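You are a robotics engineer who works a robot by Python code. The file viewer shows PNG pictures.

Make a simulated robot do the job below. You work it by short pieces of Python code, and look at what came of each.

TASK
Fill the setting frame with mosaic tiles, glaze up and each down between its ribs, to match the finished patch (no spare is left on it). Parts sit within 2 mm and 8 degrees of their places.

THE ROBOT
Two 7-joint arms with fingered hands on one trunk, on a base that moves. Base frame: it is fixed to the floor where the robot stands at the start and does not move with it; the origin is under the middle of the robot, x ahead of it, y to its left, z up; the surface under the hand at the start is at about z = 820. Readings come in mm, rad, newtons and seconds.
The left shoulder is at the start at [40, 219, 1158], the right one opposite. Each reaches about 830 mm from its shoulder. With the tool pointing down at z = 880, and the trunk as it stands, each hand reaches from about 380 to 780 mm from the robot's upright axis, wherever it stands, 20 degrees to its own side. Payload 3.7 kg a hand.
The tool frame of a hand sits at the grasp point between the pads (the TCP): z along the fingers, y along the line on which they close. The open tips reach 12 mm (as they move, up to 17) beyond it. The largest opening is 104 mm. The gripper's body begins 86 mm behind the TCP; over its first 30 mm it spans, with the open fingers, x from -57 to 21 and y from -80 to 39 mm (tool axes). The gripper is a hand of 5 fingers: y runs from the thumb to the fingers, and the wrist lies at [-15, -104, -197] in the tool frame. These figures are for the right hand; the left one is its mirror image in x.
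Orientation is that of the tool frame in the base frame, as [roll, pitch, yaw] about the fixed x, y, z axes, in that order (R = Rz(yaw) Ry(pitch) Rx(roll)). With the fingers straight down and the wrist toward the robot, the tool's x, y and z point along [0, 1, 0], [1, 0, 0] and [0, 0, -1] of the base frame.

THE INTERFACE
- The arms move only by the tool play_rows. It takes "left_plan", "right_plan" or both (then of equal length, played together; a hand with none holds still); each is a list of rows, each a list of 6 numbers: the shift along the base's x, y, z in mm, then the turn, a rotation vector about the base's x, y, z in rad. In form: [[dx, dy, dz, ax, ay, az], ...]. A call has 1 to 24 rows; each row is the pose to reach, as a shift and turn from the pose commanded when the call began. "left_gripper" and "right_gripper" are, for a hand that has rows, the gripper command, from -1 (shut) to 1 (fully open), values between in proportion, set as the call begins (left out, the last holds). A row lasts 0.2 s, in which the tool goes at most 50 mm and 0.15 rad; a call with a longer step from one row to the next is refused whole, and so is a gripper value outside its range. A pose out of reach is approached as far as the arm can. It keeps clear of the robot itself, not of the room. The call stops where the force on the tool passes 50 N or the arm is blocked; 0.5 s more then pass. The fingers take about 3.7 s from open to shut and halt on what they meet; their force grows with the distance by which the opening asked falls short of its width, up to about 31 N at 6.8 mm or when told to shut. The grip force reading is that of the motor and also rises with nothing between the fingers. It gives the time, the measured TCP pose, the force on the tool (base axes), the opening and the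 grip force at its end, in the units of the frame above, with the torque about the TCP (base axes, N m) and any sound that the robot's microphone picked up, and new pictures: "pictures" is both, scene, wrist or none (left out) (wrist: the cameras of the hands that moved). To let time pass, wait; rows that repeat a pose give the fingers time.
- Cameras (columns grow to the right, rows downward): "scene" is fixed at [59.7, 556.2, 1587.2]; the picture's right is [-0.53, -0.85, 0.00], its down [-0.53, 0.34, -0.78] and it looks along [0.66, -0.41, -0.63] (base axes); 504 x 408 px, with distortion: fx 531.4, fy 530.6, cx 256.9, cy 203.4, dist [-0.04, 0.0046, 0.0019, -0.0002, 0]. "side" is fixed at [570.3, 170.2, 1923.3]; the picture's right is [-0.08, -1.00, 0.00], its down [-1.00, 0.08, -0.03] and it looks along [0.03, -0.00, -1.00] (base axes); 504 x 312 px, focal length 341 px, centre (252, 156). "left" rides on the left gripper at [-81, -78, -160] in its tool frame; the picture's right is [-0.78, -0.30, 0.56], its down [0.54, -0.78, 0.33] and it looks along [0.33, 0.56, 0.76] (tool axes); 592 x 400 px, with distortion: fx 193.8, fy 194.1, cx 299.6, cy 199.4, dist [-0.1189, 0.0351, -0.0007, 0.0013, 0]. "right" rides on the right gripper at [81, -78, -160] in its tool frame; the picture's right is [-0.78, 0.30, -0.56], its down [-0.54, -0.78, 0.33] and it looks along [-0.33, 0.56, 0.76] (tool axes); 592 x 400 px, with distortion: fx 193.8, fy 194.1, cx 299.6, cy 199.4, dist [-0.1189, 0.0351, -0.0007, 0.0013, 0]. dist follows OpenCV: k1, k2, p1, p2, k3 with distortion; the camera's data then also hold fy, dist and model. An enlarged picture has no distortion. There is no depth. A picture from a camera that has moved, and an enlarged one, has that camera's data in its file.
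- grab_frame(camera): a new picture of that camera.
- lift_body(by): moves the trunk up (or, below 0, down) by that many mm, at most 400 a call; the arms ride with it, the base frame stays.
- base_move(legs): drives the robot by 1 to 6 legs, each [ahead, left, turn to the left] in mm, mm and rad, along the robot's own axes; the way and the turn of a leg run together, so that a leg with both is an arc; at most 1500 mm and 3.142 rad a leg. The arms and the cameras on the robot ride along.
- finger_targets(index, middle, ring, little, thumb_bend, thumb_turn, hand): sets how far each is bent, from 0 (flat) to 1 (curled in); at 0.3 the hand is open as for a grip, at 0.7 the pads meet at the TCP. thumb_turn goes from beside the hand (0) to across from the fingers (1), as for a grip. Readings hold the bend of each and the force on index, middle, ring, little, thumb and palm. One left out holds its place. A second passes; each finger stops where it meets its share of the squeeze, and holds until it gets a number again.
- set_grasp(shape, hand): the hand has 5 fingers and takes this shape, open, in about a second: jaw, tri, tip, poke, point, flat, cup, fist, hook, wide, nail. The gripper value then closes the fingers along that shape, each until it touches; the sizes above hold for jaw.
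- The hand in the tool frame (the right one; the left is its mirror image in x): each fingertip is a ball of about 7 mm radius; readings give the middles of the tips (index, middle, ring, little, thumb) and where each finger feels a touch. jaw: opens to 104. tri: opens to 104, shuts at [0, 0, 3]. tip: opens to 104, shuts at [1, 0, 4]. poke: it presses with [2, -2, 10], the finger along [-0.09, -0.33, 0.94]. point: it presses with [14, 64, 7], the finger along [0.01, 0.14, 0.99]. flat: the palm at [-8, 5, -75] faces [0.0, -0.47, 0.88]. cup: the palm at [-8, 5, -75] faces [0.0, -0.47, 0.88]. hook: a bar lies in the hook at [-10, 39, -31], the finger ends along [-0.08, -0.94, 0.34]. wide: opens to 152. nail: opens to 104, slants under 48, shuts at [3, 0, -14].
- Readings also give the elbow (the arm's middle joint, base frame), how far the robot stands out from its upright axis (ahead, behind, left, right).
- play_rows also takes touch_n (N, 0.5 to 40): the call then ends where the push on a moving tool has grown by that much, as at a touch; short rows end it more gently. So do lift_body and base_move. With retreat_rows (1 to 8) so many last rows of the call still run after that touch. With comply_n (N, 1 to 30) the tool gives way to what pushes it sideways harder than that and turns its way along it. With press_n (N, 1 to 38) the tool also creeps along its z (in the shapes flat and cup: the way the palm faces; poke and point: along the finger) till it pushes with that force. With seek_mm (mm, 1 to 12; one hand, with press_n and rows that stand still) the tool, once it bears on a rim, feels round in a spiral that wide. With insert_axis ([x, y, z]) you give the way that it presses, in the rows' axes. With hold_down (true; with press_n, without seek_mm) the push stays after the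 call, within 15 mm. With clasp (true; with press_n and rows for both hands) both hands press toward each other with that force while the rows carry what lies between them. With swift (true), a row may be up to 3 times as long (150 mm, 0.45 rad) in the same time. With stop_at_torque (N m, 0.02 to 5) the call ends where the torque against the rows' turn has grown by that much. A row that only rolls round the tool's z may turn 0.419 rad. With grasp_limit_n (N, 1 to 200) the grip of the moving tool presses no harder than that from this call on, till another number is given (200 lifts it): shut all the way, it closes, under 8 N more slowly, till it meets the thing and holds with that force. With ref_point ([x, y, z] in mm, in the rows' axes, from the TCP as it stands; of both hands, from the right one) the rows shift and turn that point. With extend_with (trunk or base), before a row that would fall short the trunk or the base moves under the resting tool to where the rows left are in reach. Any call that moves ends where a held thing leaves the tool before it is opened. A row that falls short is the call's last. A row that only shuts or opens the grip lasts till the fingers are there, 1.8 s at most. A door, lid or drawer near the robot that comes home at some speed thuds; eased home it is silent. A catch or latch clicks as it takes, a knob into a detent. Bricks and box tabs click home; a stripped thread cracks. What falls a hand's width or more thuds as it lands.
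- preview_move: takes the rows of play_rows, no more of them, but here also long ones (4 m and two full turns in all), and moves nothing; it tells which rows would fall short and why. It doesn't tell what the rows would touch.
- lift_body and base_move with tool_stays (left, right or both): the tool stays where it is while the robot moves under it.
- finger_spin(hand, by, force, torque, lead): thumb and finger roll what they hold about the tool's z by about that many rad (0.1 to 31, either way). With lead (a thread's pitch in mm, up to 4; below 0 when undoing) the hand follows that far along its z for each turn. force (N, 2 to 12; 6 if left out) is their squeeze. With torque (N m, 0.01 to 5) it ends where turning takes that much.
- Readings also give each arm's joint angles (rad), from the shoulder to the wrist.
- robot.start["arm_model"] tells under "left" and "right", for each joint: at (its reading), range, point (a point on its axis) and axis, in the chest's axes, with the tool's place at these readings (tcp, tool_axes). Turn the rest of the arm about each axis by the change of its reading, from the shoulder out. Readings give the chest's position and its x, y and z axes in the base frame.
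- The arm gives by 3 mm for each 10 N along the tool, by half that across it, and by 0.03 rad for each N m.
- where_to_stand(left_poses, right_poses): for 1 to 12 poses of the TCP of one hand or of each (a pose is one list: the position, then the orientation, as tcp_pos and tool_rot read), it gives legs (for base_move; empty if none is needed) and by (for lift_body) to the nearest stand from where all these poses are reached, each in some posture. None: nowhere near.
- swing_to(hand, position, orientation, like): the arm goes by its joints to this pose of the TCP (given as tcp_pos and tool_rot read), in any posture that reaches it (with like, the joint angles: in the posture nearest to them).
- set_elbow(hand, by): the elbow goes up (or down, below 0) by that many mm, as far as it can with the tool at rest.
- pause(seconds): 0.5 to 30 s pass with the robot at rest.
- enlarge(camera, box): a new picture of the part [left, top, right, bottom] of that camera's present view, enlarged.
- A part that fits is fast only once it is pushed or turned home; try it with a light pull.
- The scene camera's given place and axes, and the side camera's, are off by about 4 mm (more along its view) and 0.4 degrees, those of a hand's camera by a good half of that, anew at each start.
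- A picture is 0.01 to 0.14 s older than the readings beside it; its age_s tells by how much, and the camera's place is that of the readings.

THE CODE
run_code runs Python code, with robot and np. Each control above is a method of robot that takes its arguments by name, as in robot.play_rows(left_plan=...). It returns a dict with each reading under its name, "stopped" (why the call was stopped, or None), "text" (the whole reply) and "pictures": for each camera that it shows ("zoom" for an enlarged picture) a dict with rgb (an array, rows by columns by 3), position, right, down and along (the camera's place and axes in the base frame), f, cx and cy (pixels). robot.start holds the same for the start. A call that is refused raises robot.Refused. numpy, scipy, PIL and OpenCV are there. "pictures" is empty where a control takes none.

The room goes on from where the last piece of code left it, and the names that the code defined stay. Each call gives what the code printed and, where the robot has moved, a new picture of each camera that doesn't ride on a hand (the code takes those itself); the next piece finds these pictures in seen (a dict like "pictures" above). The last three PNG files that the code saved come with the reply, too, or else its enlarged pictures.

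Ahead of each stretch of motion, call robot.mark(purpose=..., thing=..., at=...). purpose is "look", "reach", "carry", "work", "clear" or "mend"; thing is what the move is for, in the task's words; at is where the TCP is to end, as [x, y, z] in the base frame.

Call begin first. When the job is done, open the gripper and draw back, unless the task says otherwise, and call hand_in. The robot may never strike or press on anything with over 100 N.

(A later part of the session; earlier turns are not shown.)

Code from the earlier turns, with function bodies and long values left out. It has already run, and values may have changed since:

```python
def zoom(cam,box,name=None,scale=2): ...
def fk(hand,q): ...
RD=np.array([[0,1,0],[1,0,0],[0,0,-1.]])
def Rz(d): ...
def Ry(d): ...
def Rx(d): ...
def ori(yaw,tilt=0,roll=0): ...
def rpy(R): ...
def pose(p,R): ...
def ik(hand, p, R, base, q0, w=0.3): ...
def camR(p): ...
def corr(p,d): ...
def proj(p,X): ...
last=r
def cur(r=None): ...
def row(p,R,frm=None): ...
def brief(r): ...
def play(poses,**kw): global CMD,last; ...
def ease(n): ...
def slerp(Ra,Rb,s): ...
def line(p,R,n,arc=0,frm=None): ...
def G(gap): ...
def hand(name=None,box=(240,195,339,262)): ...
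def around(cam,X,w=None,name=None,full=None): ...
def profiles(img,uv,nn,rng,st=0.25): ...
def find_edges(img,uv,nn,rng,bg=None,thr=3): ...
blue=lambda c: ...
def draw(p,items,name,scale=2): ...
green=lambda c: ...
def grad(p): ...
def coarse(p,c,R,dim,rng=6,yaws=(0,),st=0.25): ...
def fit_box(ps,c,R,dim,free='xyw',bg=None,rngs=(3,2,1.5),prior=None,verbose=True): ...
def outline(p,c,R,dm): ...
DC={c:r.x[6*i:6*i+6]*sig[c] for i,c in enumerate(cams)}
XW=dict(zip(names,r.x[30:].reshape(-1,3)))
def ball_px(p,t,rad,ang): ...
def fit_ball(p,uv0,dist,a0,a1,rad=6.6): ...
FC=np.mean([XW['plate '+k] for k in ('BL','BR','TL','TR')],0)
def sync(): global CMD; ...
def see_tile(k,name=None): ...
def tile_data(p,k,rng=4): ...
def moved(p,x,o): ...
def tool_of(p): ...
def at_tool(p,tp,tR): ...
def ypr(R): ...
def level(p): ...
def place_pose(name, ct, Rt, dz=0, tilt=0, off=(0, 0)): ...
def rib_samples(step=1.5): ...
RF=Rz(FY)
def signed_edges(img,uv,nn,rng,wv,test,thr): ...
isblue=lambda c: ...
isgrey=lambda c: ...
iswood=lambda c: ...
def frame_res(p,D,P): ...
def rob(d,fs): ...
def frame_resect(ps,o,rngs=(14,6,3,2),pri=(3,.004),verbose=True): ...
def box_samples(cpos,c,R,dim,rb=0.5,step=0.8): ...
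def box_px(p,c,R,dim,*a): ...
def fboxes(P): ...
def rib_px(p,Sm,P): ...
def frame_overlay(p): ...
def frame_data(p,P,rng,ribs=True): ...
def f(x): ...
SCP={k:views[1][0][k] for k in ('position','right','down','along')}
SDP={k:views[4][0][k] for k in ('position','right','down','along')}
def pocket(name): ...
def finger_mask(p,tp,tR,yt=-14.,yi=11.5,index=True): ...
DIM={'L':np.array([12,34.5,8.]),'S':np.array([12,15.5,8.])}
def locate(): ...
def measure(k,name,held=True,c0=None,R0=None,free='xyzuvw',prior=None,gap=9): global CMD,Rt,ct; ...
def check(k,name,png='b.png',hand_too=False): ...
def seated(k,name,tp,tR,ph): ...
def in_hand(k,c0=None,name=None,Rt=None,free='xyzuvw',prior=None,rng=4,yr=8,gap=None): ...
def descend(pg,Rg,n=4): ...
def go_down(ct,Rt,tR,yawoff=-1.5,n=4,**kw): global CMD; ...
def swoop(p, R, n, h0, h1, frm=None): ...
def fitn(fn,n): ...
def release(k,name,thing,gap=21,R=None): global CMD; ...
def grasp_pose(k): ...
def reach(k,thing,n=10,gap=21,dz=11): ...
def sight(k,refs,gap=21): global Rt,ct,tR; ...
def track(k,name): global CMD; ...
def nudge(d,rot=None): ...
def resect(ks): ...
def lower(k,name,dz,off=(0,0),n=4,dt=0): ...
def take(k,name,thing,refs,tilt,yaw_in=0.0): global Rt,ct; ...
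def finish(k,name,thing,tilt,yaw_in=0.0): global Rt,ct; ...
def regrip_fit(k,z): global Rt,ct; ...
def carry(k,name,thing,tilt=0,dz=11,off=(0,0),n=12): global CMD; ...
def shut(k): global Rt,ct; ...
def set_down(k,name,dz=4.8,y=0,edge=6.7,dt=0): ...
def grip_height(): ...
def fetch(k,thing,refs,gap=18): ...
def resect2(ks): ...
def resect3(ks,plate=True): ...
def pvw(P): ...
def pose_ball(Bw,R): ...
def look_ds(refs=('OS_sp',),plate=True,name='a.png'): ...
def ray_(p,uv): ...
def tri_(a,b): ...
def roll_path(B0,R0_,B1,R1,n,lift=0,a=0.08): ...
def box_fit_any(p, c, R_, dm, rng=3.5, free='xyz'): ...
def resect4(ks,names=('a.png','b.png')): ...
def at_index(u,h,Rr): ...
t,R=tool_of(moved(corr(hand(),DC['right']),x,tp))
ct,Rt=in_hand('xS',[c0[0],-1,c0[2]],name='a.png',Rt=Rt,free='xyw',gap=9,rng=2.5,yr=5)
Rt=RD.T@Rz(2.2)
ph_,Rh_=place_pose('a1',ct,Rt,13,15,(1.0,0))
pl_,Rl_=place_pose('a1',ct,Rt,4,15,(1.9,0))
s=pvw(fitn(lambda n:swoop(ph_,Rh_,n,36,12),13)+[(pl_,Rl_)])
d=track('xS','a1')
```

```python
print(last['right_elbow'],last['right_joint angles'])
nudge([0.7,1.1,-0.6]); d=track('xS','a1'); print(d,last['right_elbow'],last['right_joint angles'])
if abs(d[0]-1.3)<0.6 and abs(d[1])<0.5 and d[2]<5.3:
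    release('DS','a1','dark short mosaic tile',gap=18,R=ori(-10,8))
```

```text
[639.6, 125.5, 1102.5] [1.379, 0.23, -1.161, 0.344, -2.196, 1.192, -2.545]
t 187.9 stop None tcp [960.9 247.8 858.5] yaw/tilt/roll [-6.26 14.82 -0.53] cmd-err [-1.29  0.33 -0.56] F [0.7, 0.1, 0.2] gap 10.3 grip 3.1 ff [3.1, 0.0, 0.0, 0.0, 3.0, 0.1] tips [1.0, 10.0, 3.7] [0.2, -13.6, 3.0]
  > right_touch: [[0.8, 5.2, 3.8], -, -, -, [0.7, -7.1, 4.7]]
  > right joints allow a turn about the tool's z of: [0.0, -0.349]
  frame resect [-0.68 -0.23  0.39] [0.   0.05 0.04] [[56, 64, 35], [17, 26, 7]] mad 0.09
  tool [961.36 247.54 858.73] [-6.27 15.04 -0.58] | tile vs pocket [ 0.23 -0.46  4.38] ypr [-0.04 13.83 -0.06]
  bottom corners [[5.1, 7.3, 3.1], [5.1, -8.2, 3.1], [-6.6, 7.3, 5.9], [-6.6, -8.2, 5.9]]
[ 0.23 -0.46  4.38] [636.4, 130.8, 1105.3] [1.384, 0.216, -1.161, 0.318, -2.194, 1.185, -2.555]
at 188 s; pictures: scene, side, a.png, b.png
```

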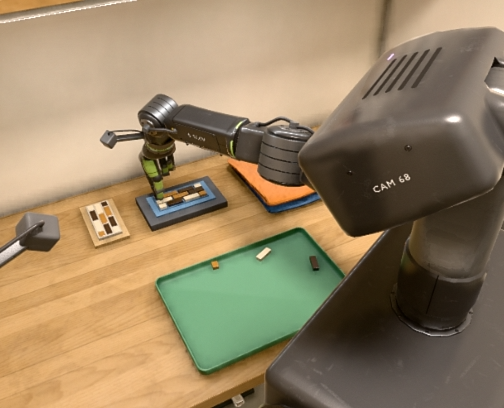

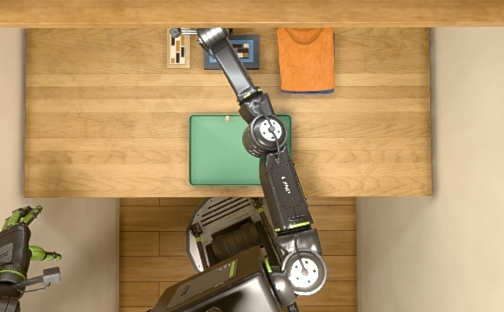

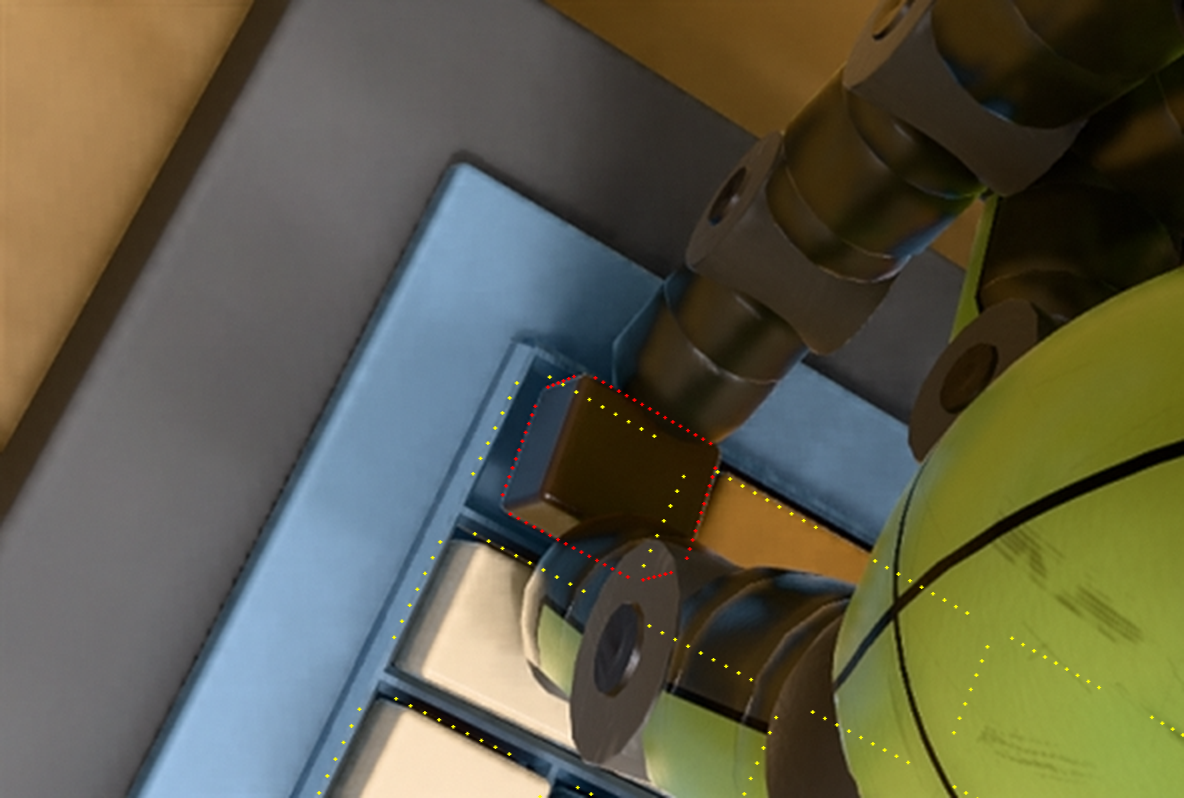

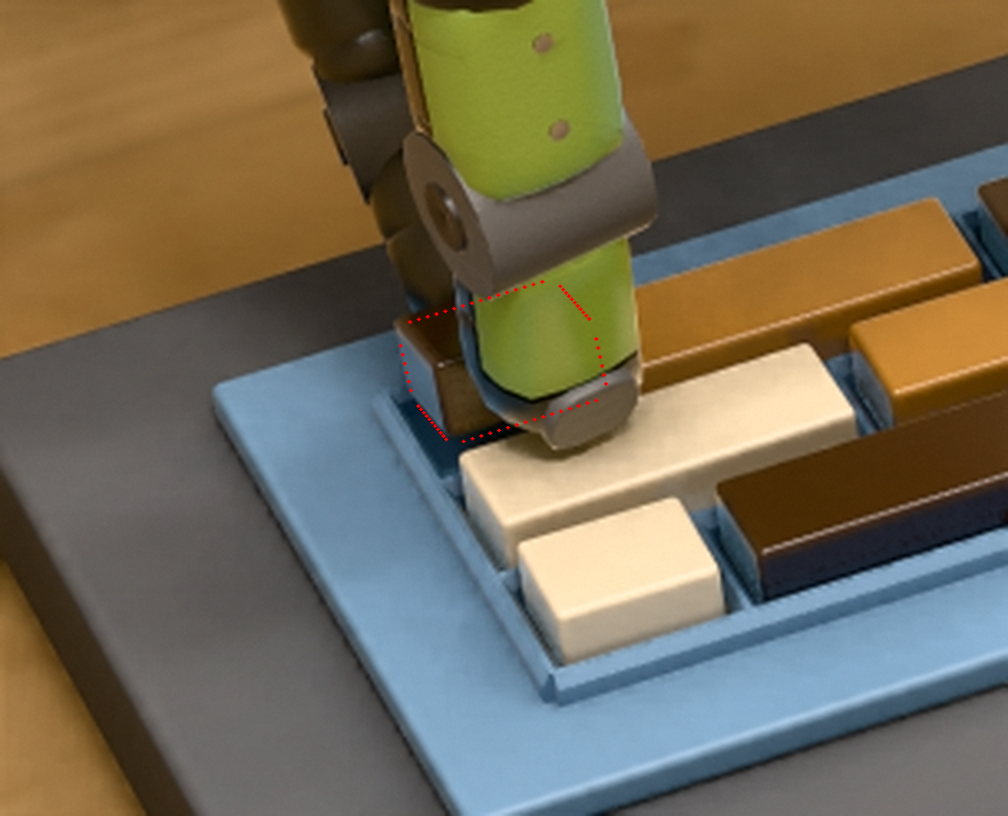

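```python
nudge([0.8,0.2,0.0]); d=track('xS','a1'); print(d)
if 0.55<d[0]<2.0 and abs(d[1])<0.6 and d[2]<5.4:
    release('DS','a1','dark short mosaic tile',gap=18,R=ori(-10,8))
```

```text
t 188.4 stop None tcp [962.4 247.6 858.3] yaw/tilt/roll [-6.26 14.93 -0.53] cmd-err [ 0.23 -0.08 -0.43] F [0.0, -0.5, -0.1] gap 10.3 grip 3.2 ff [3.0, 0.0, 0.0, 0.0, 2.9, 0.0] tips [1.0, 10.0, 3.7] [0.2, -13.6, 3.0]
  > right_touch: [[0.6, 5.1, 4.7], -, -, -, [1.0, -6.9, 4.4]]
  > right joints allow a turn about the tool's z of: [0.0, -0.349]
  frame resect [-1.37  0.87  1.08] [0.05 0.04 0.06] [[54, 60, 34], [15, 27, 3]] mad 0.1
  tool [962.13 248.97 858.57] [-6.24 15.12 -0.53] | tile vs pocket [0.87 1.03 4.23] ypr [-0.01 13.91  0.  ]
  bottom corners [[5.7, 8.8, 2.9], [5.7, -6.7, 2.9], [-5.9, 8.8, 5.8], [-5.9, -6.7, 5.8]]
[0.87 1.03 4.23]
at 188 s; pictures: scene, side, a.png, b.png
```

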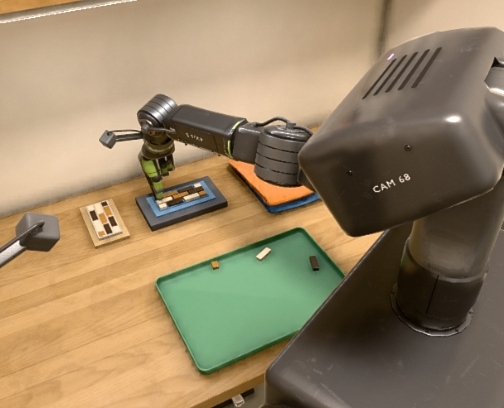

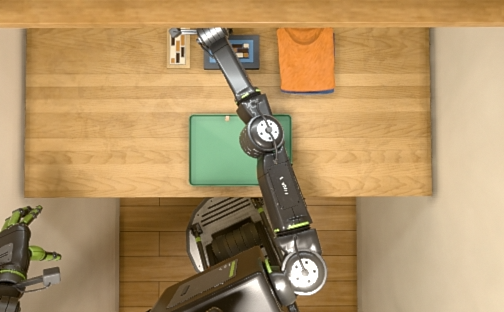

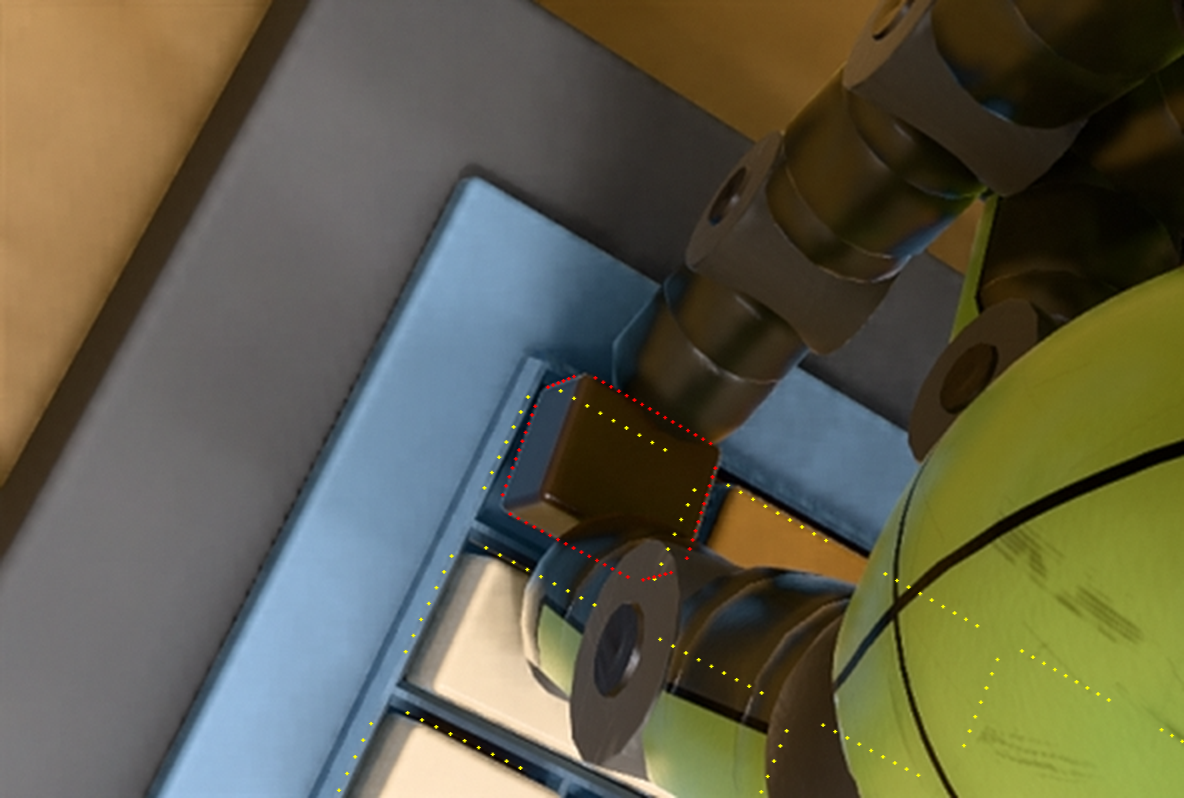

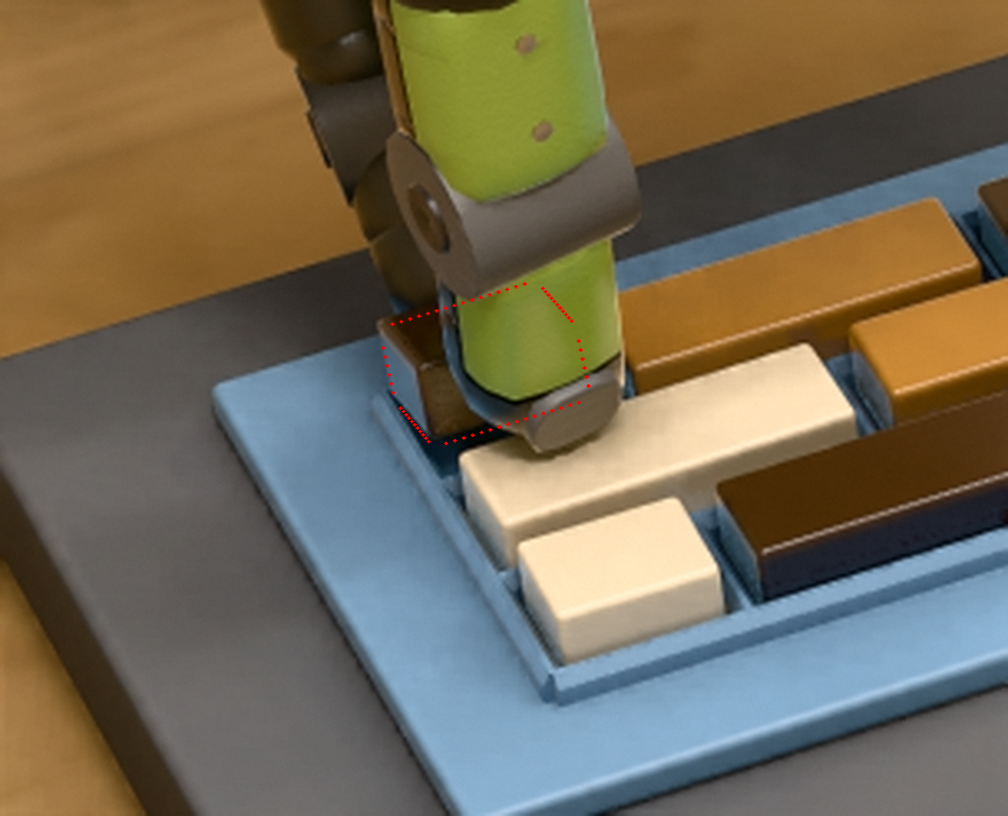

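```python
nudge([0.2,-0.9,0.0]); d=track('xS','a1'); print(d)
if 0.5<d[0]<2.0 and abs(d[1])<0.65 and d[2]<5.4:
    release('DS','a1','dark short mosaic tile',gap=18,R=ori(-10,8))
```

```text
t 189.4 stop None tcp [964.2 246.1 857.9] yaw/tilt/roll [-6.23 14.82 -0.65] cmd-err [ 1.94 -1.96 -0.67] F [-0.1, -0.5, -0.4] gap 10.3 grip 3.5 ff [3.0, 0.1, 0.1, 0.1, 2.9, 0.1] tips [1.0, 10.0, 3.7] [0.2, -13.6, 3.0]
  > right_touch: [[0.9, 4.8, 3.5], -, -, -, [1.2, -5.7, 3.9]]
  > right joints allow a turn about the tool's z of: [0.0, -0.349]
  frame resect [-1.5  -0.23 -0.48] [-0.02  0.04  0.04] [[56, 63, 42], [16, 27, 6]] mad 0.11
  tool [963.25 246.61 858.85] [-6.26 15.1  -0.56] | tile vs pocket [ 2.18 -1.24  4.5 ] ypr [-0.03 13.89 -0.03]
  bottom corners [[7.0, 6.5, 3.2], [7.0, -9.0, 3.2], [-4.6, 6.5, 6.1], [-4.6, -9.0, 6.1]]
[ 2.18 -1.24  4.5 ]
at 189 s; pictures: scene, side, a.png, b.png
```

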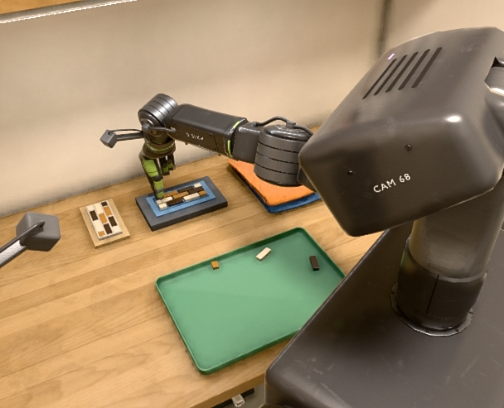

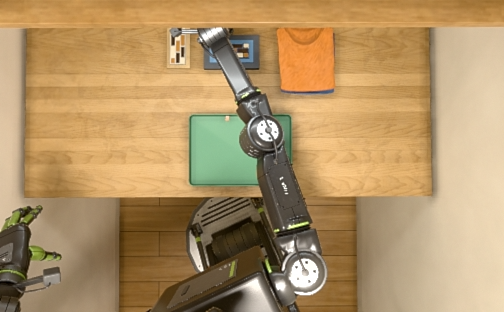

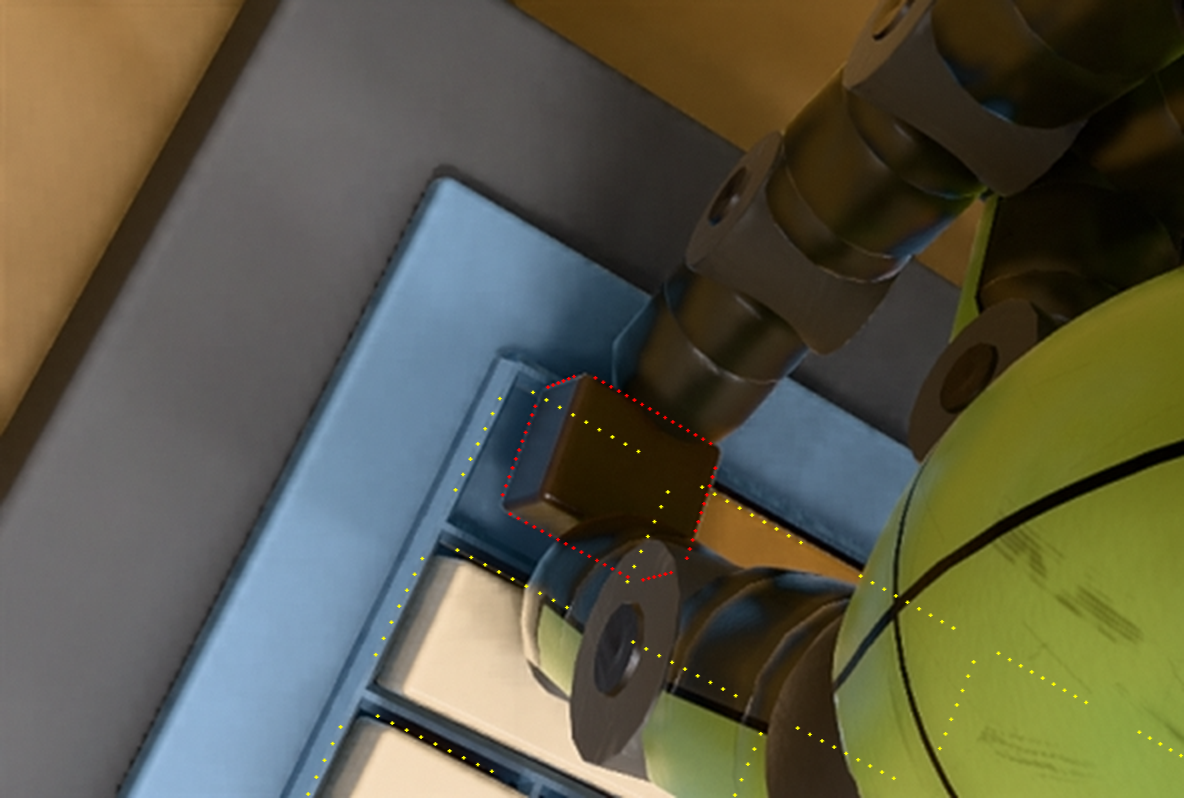

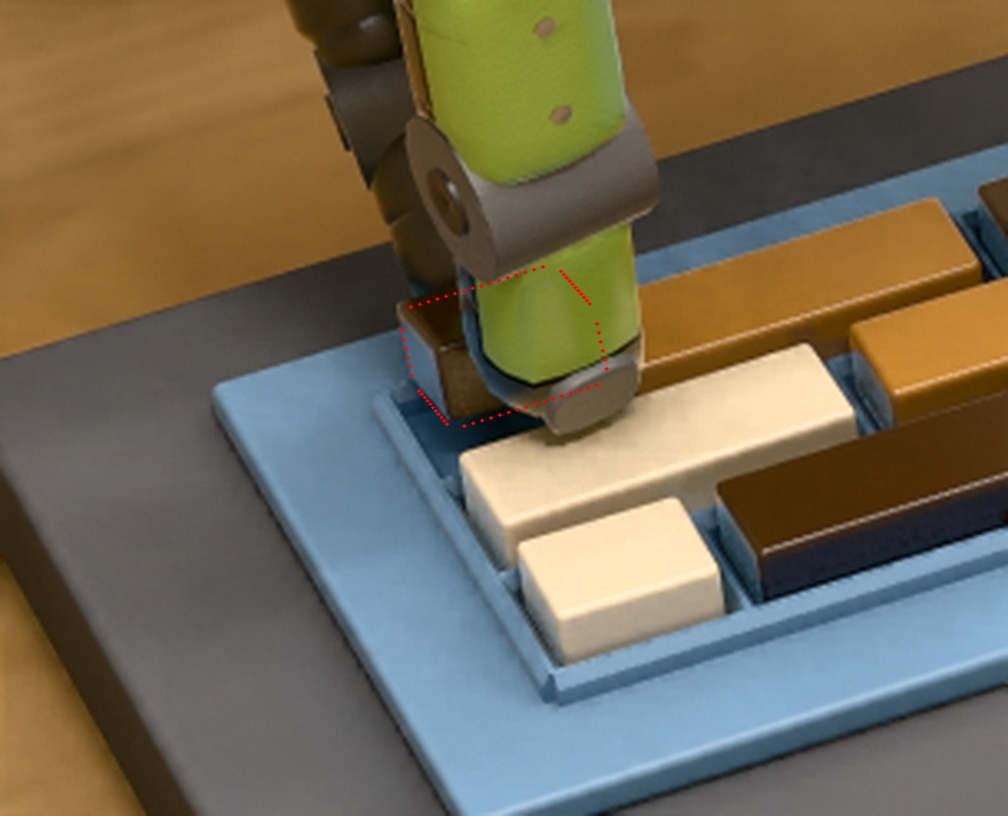

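```python
nudge([-0.6,0.8,-0.6]); d=track('xS','a1'); print(d)
if 0.45<d[0]<2.1 and abs(d[1])<0.7 and d[2]<5.4:
    release('DS','a1','dark short mosaic tile',gap=18,R=ori(-10,8))
```

```text
t 190.2 stop None tcp [962.7 247.2 858.2] yaw/tilt/roll [-6.26 14.82 -0.53] cmd-err [-0.02 -0.25 -0.05] F [-0.2, -0.2, -0.3] gap 10.3 grip 2.8 ff [3.0, 0.0, 0.0, 0.0, 2.9, 0.1] tips [1.0, 10.0, 3.7] [0.2, -13.6, 3.0]
  > right_touch: [[1.3, 4.8, 4.2], -, -, -, [1.3, -7.1, 3.2]]
  > right joints allow a turn about the tool's z of: [0.0, -0.349]
  frame resect [-1.49 -1.02 -0.22] [-0.08  0.06  0.06] [[56, 63, 31], [11, 28, 6]] mad 0.08
  tool [962.67 247.71 858.76] [-6.24 15.03 -0.54] | tile vs pocket [ 1.52 -0.19  4.41] ypr [-0.01 13.81 -0.02]
  bottom corners [[6.4, 7.6, 3.1], [6.4, -7.9, 3.1], [-5.3, 7.6, 6.0], [-5.3, -7.9, 6.0]]
[ 1.52 -0.19  4.41]
t 192.8 stop None tcp [962.2 247.7 877.4] yaw/tilt/roll [-8.97  9.89 -0.23] cmd-err [-0.47 -0.01 -1.36] F [0.8, 0.3, -0.1] gap 18.0 grip 0.1 ff [0.0, 0.0, 0.0, 0.0, 0.0, 0.0] tips [0.3, 16.5, 3.5] [0.1, -15.8, 3.6]
  > right joints allow a turn about the tool's z of: [0.349, -0.524]
  frame resect [-2.01  0.36 -0.02] [ 0.04 -0.03  0.01] [[72, 70, 50], [31, 34, 6]] mad 0.11
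  lift err [-1.22  0.16 -0.3 ]
  seated? a1 [-0.17 -0.46  0.33] ypr [-1.82  3.23 -0.17]
at 193 s; pictures: scene, side, b.png, c.png, a.png
```

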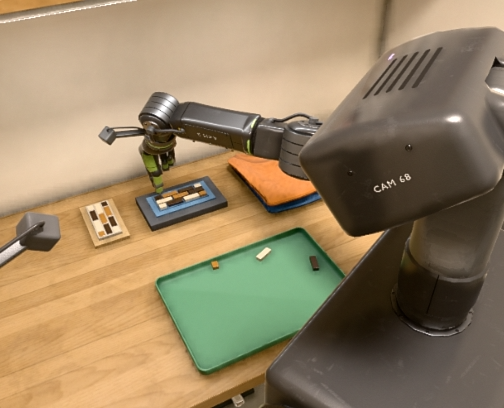

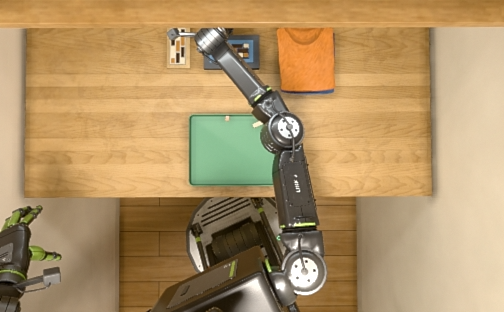

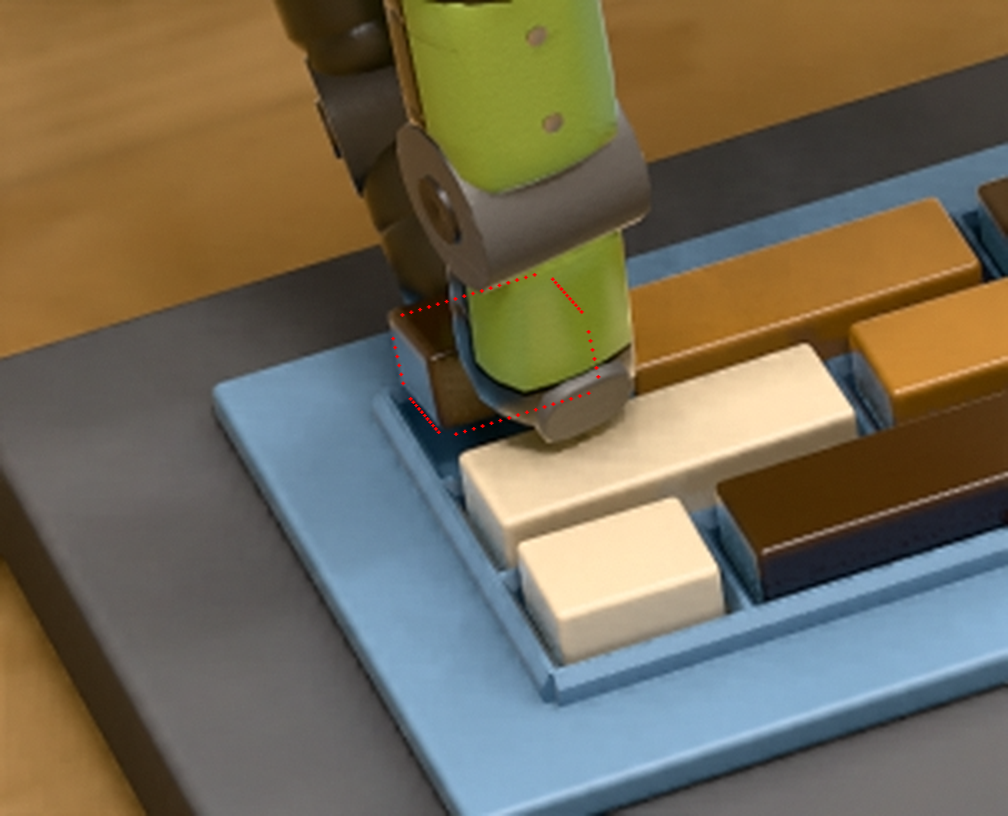

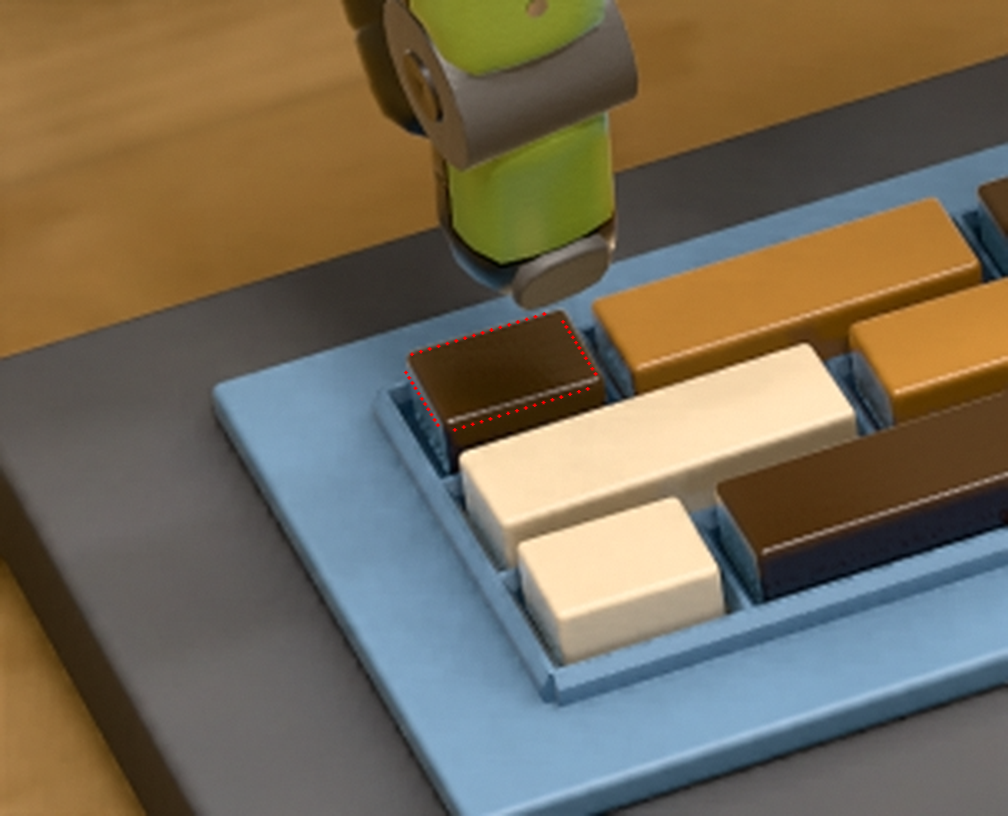

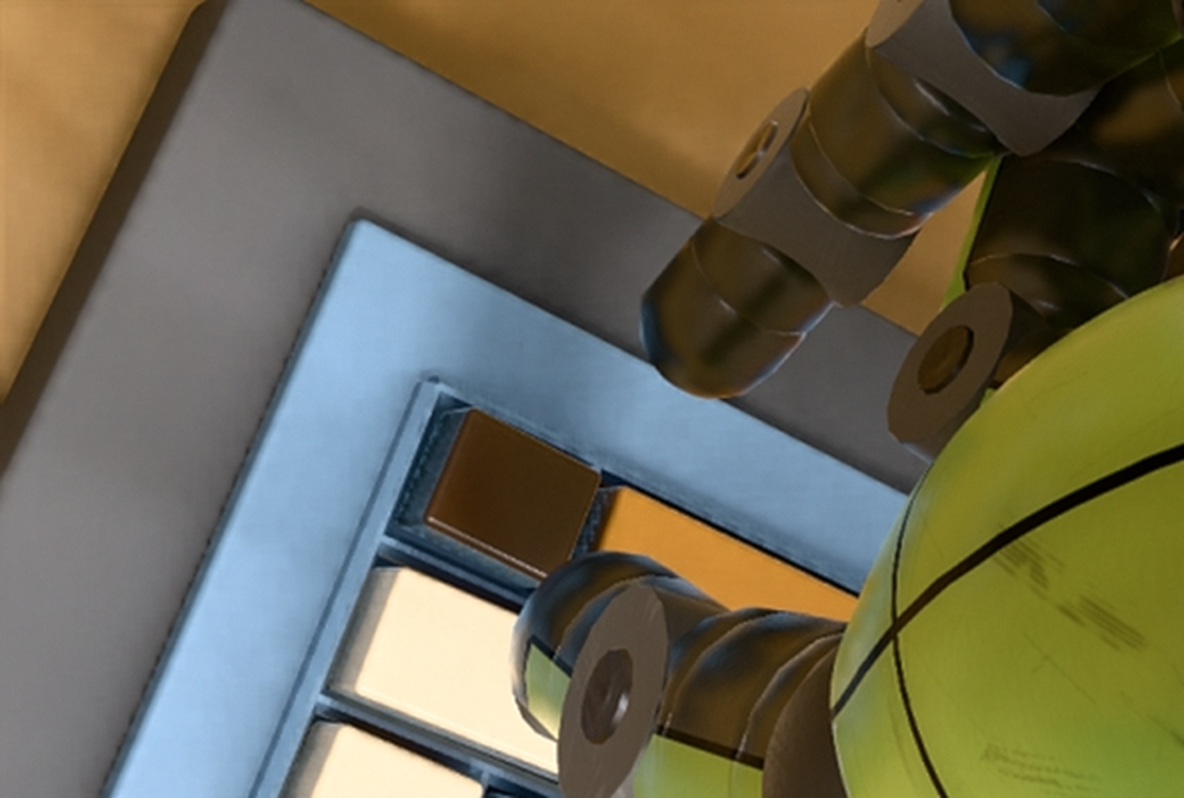

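```python
pe=np.array([700,150,950.]); Re=ori(0,0)
P=fitn(lambda n:swoop(pe,Re,n,60,0),10); s=pvw(P); print(s,len(P))
if 'every row' in s:
    robot.mark(purpose='clear',thing='setting frame',at=[float(v) for v in pe])
    play(P,right_gripper=1)
pa=dict(zoom('side',[160,18,266,84],'a.png'),**SDP)
pb=dict(around('scene',FC+[0,0,5],w=64,name='b.png'),**SCP)
pc=corr(around('right',FC+[0,0,5],w=99,name='c.png'),DC['right'])
```

```text
every row is in reach 12
t 195.9 stop None tcp [702.2 148.5 950.3] yaw/tilt/roll [-0.05 -0.38  0.  ] cmd-err [ 2.2 -1.5  0.3] F [-0.2, 0.2, 0.5] gap 98.7 grip 0.1 ff [0.0, 0.0, 0.1, 0.1, 0.0, 0.0] tips [0.5, 58.0, 1.1] [0.4, -59.3, 2.7]
  > right joints allow a turn about the tool's z of: [5.061, -0.873]
at 196 s; pictures: scene, side, a.png, b.png, c.png
```

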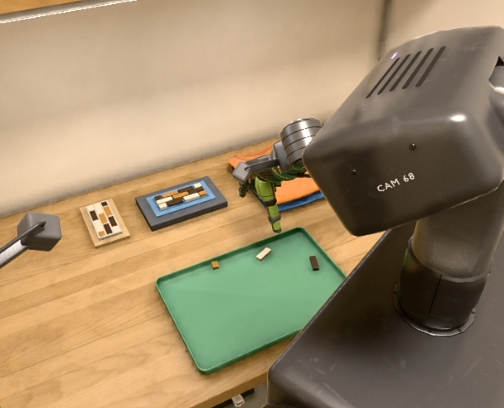

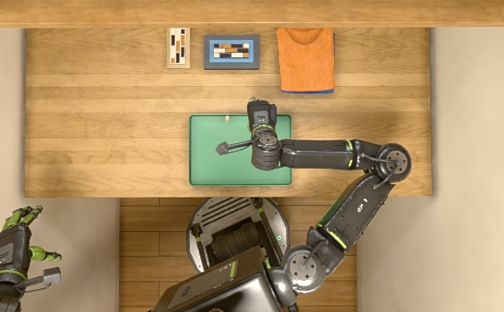

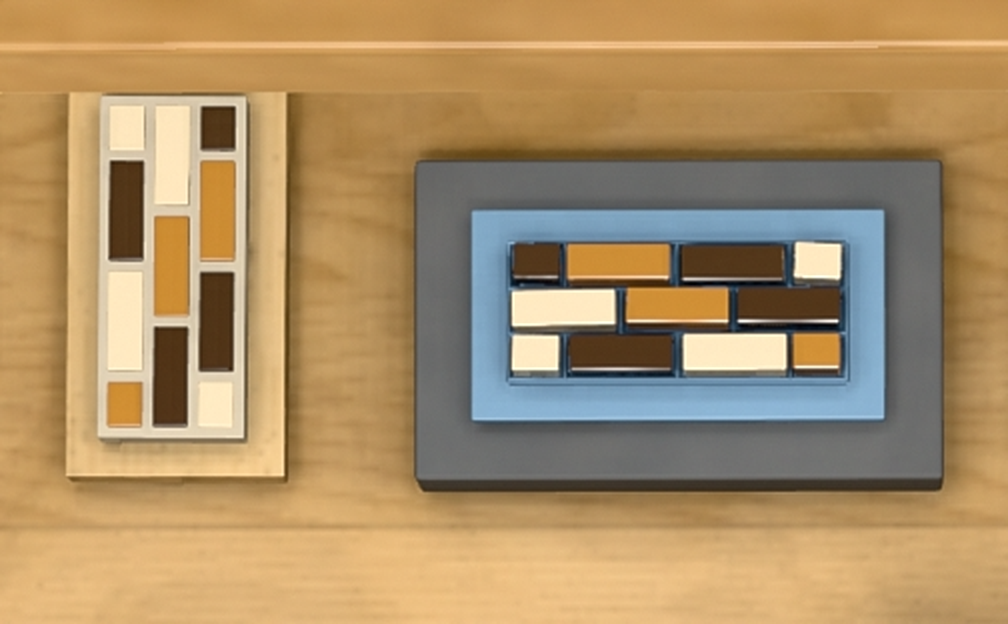

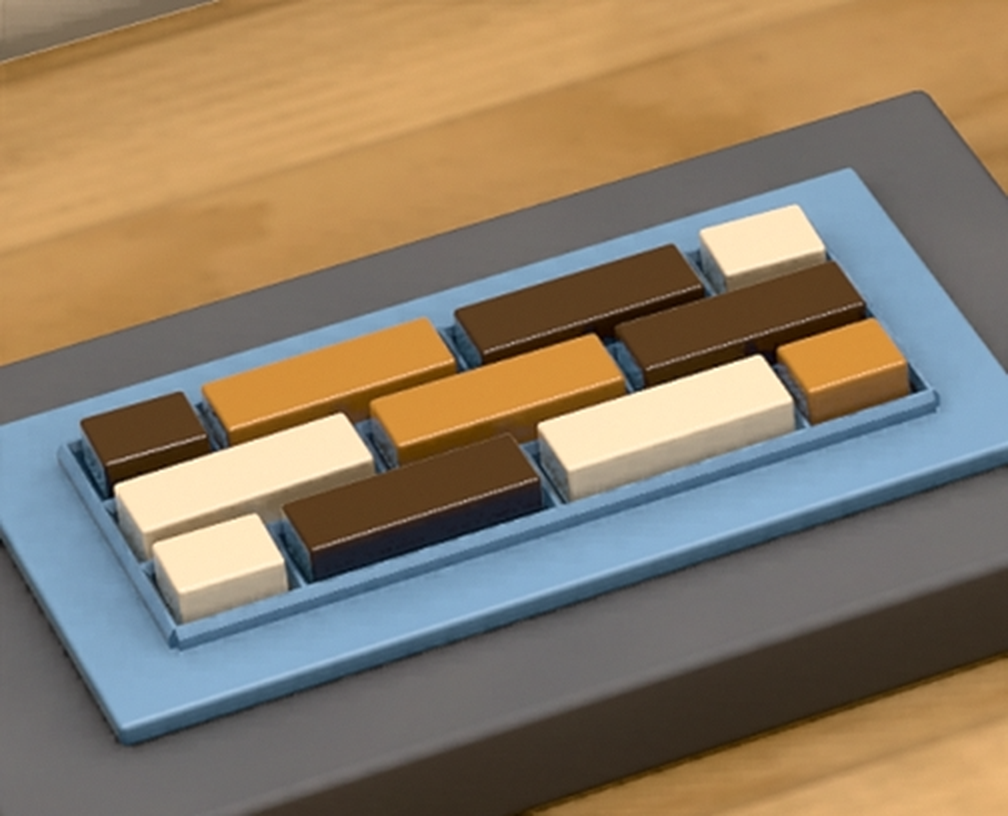

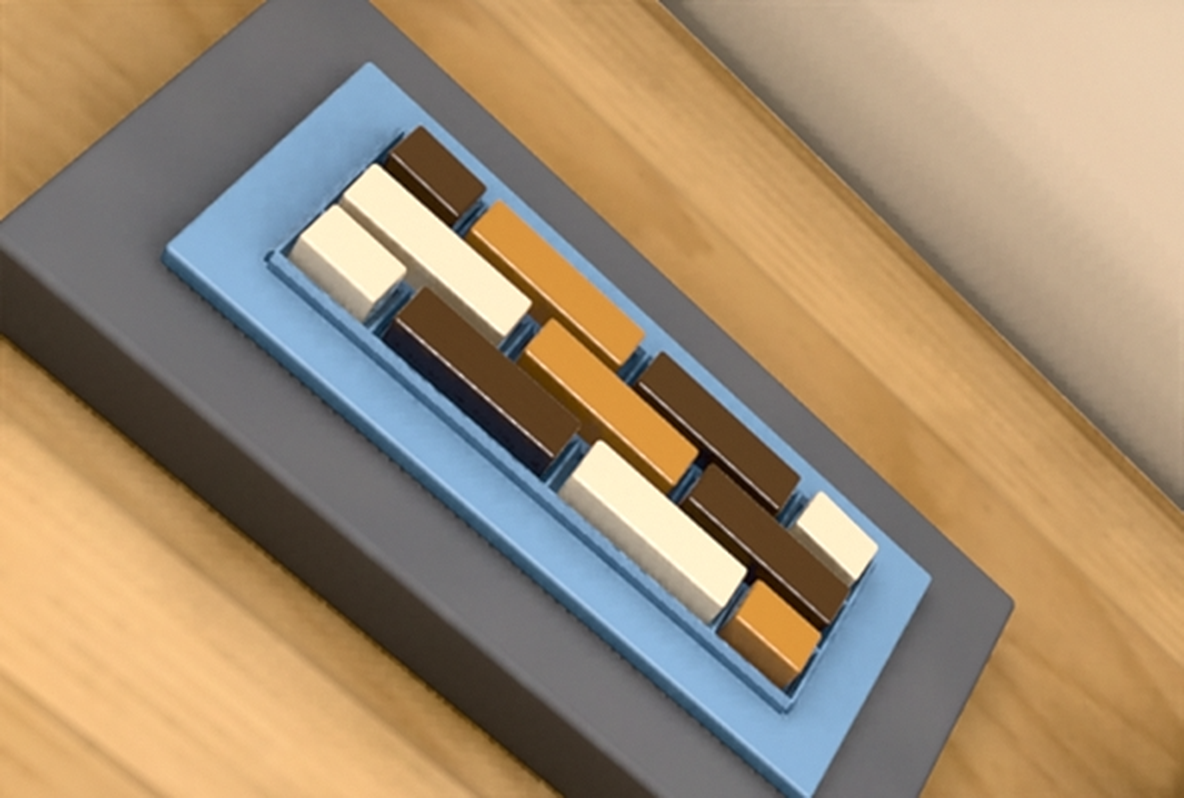

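```python
names={'a1':'S','a2':'L','a3':'L','a4':'S','b1':'L','b2':'L','b3':'L','c1':'S','c2':'L','c3':'L','c4':'S'}
o=tool_of(pc)[0]; pc2=moved(pc,frame_resect([pc],o),o)
pa=dict(around('side',FC+[0,0,8],w=46),**SDP)
pts=[]
for n,k in names.items():
    dm=DIM[k]; C=[pocket(n)+RF@(dm/2*[a,b,1]) for a,b in((1,1),(1,-1),(-1,-1),(-1,1),(1,1))]
    for a,b in zip(C,C[1:]): pts+=list(np.linspace(a,b,int(np.linalg.norm(a-b)/1.5)+1))
pts=np.array(pts)
for p,nm in((pa,'a.png'),(pb,'b.png'),(pc2,'c.png')): draw(p,[(proj(p,pts),(255,0,0))],nm)
for k in('WL1','DL1','OS_sp'): print(k,tile_data(dict(around('scene',XW[k],w=36),**SCP),k)[0]-XW[k])
```

```text
frame resect [-2.78  0.43  1.31] [-0.18 -0.1  -0.07] [[138, 139, 105]] mad 0.07
WL1 [-0.12  0.25  0.  ]
DL1 [-0.33  0.1   0.  ]
OS_sp [-0.46  0.23  0.  ]
at 196 s; pictures: a.png, b.png, c.png
```

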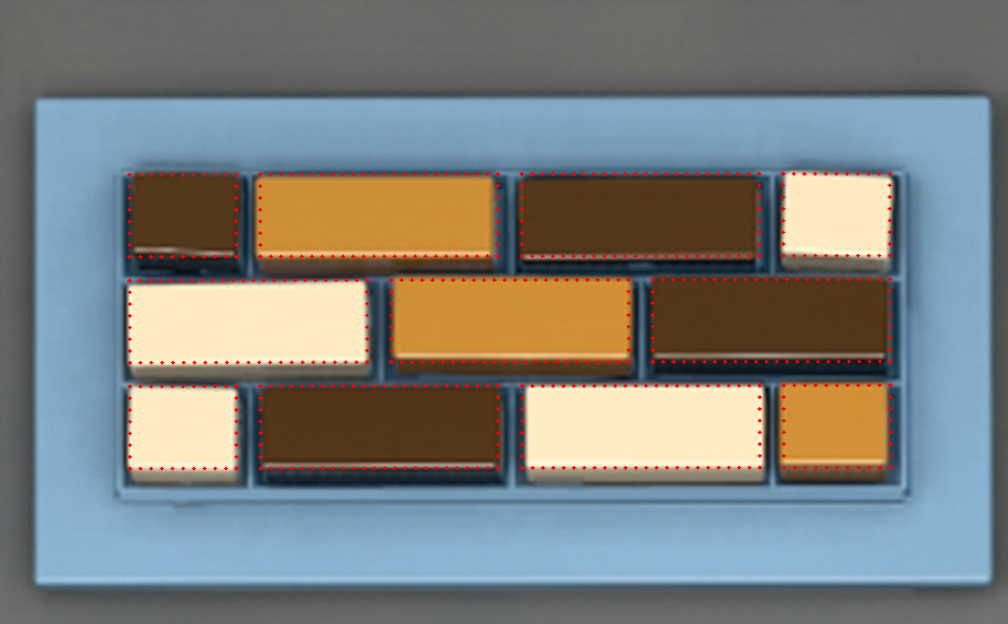

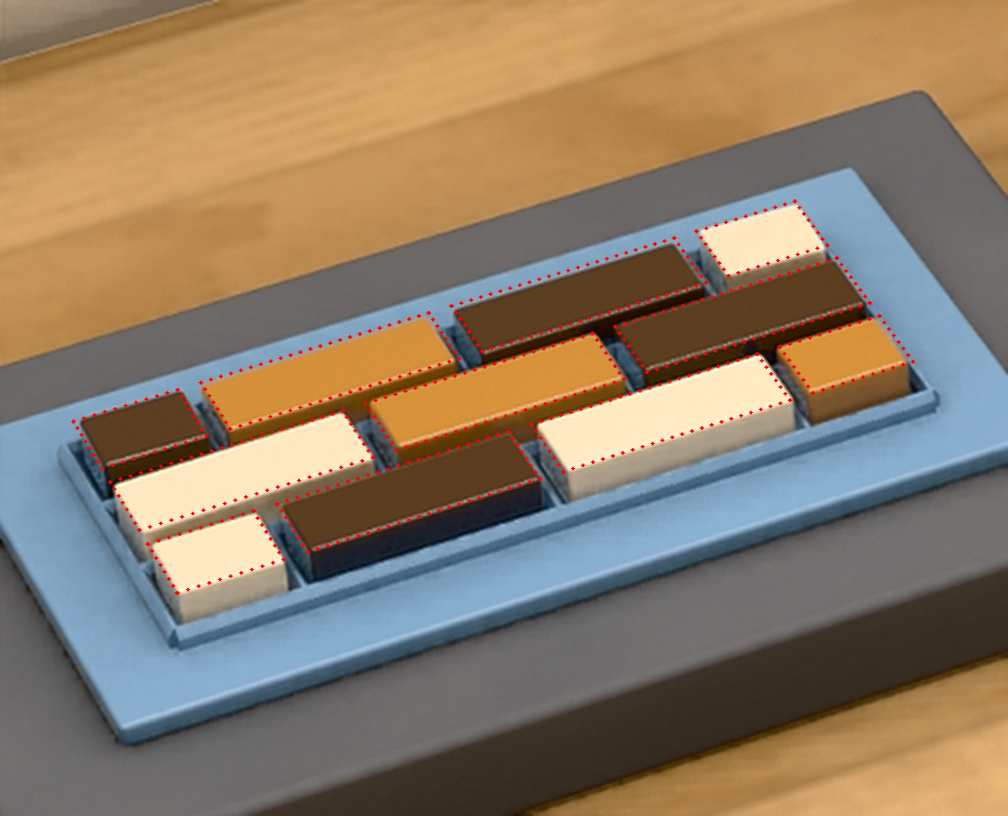

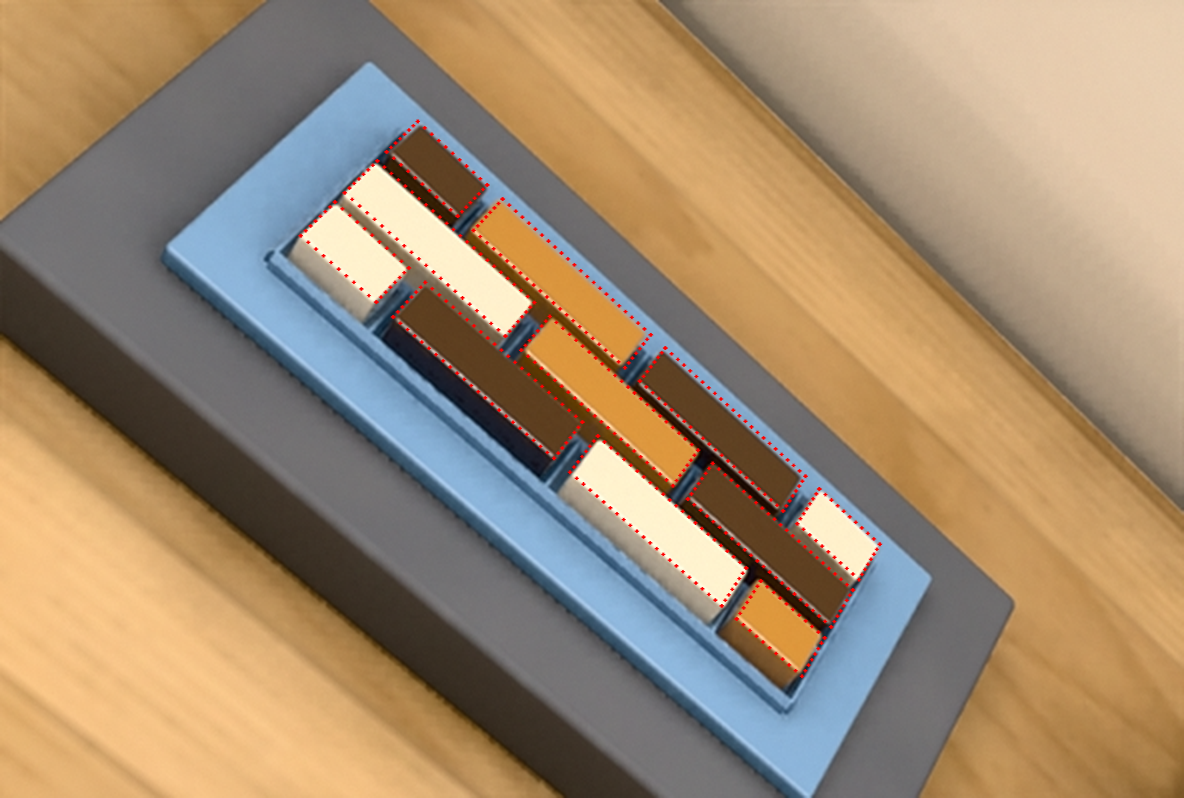

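Request:
hand_in()

```text
Handed in.
```

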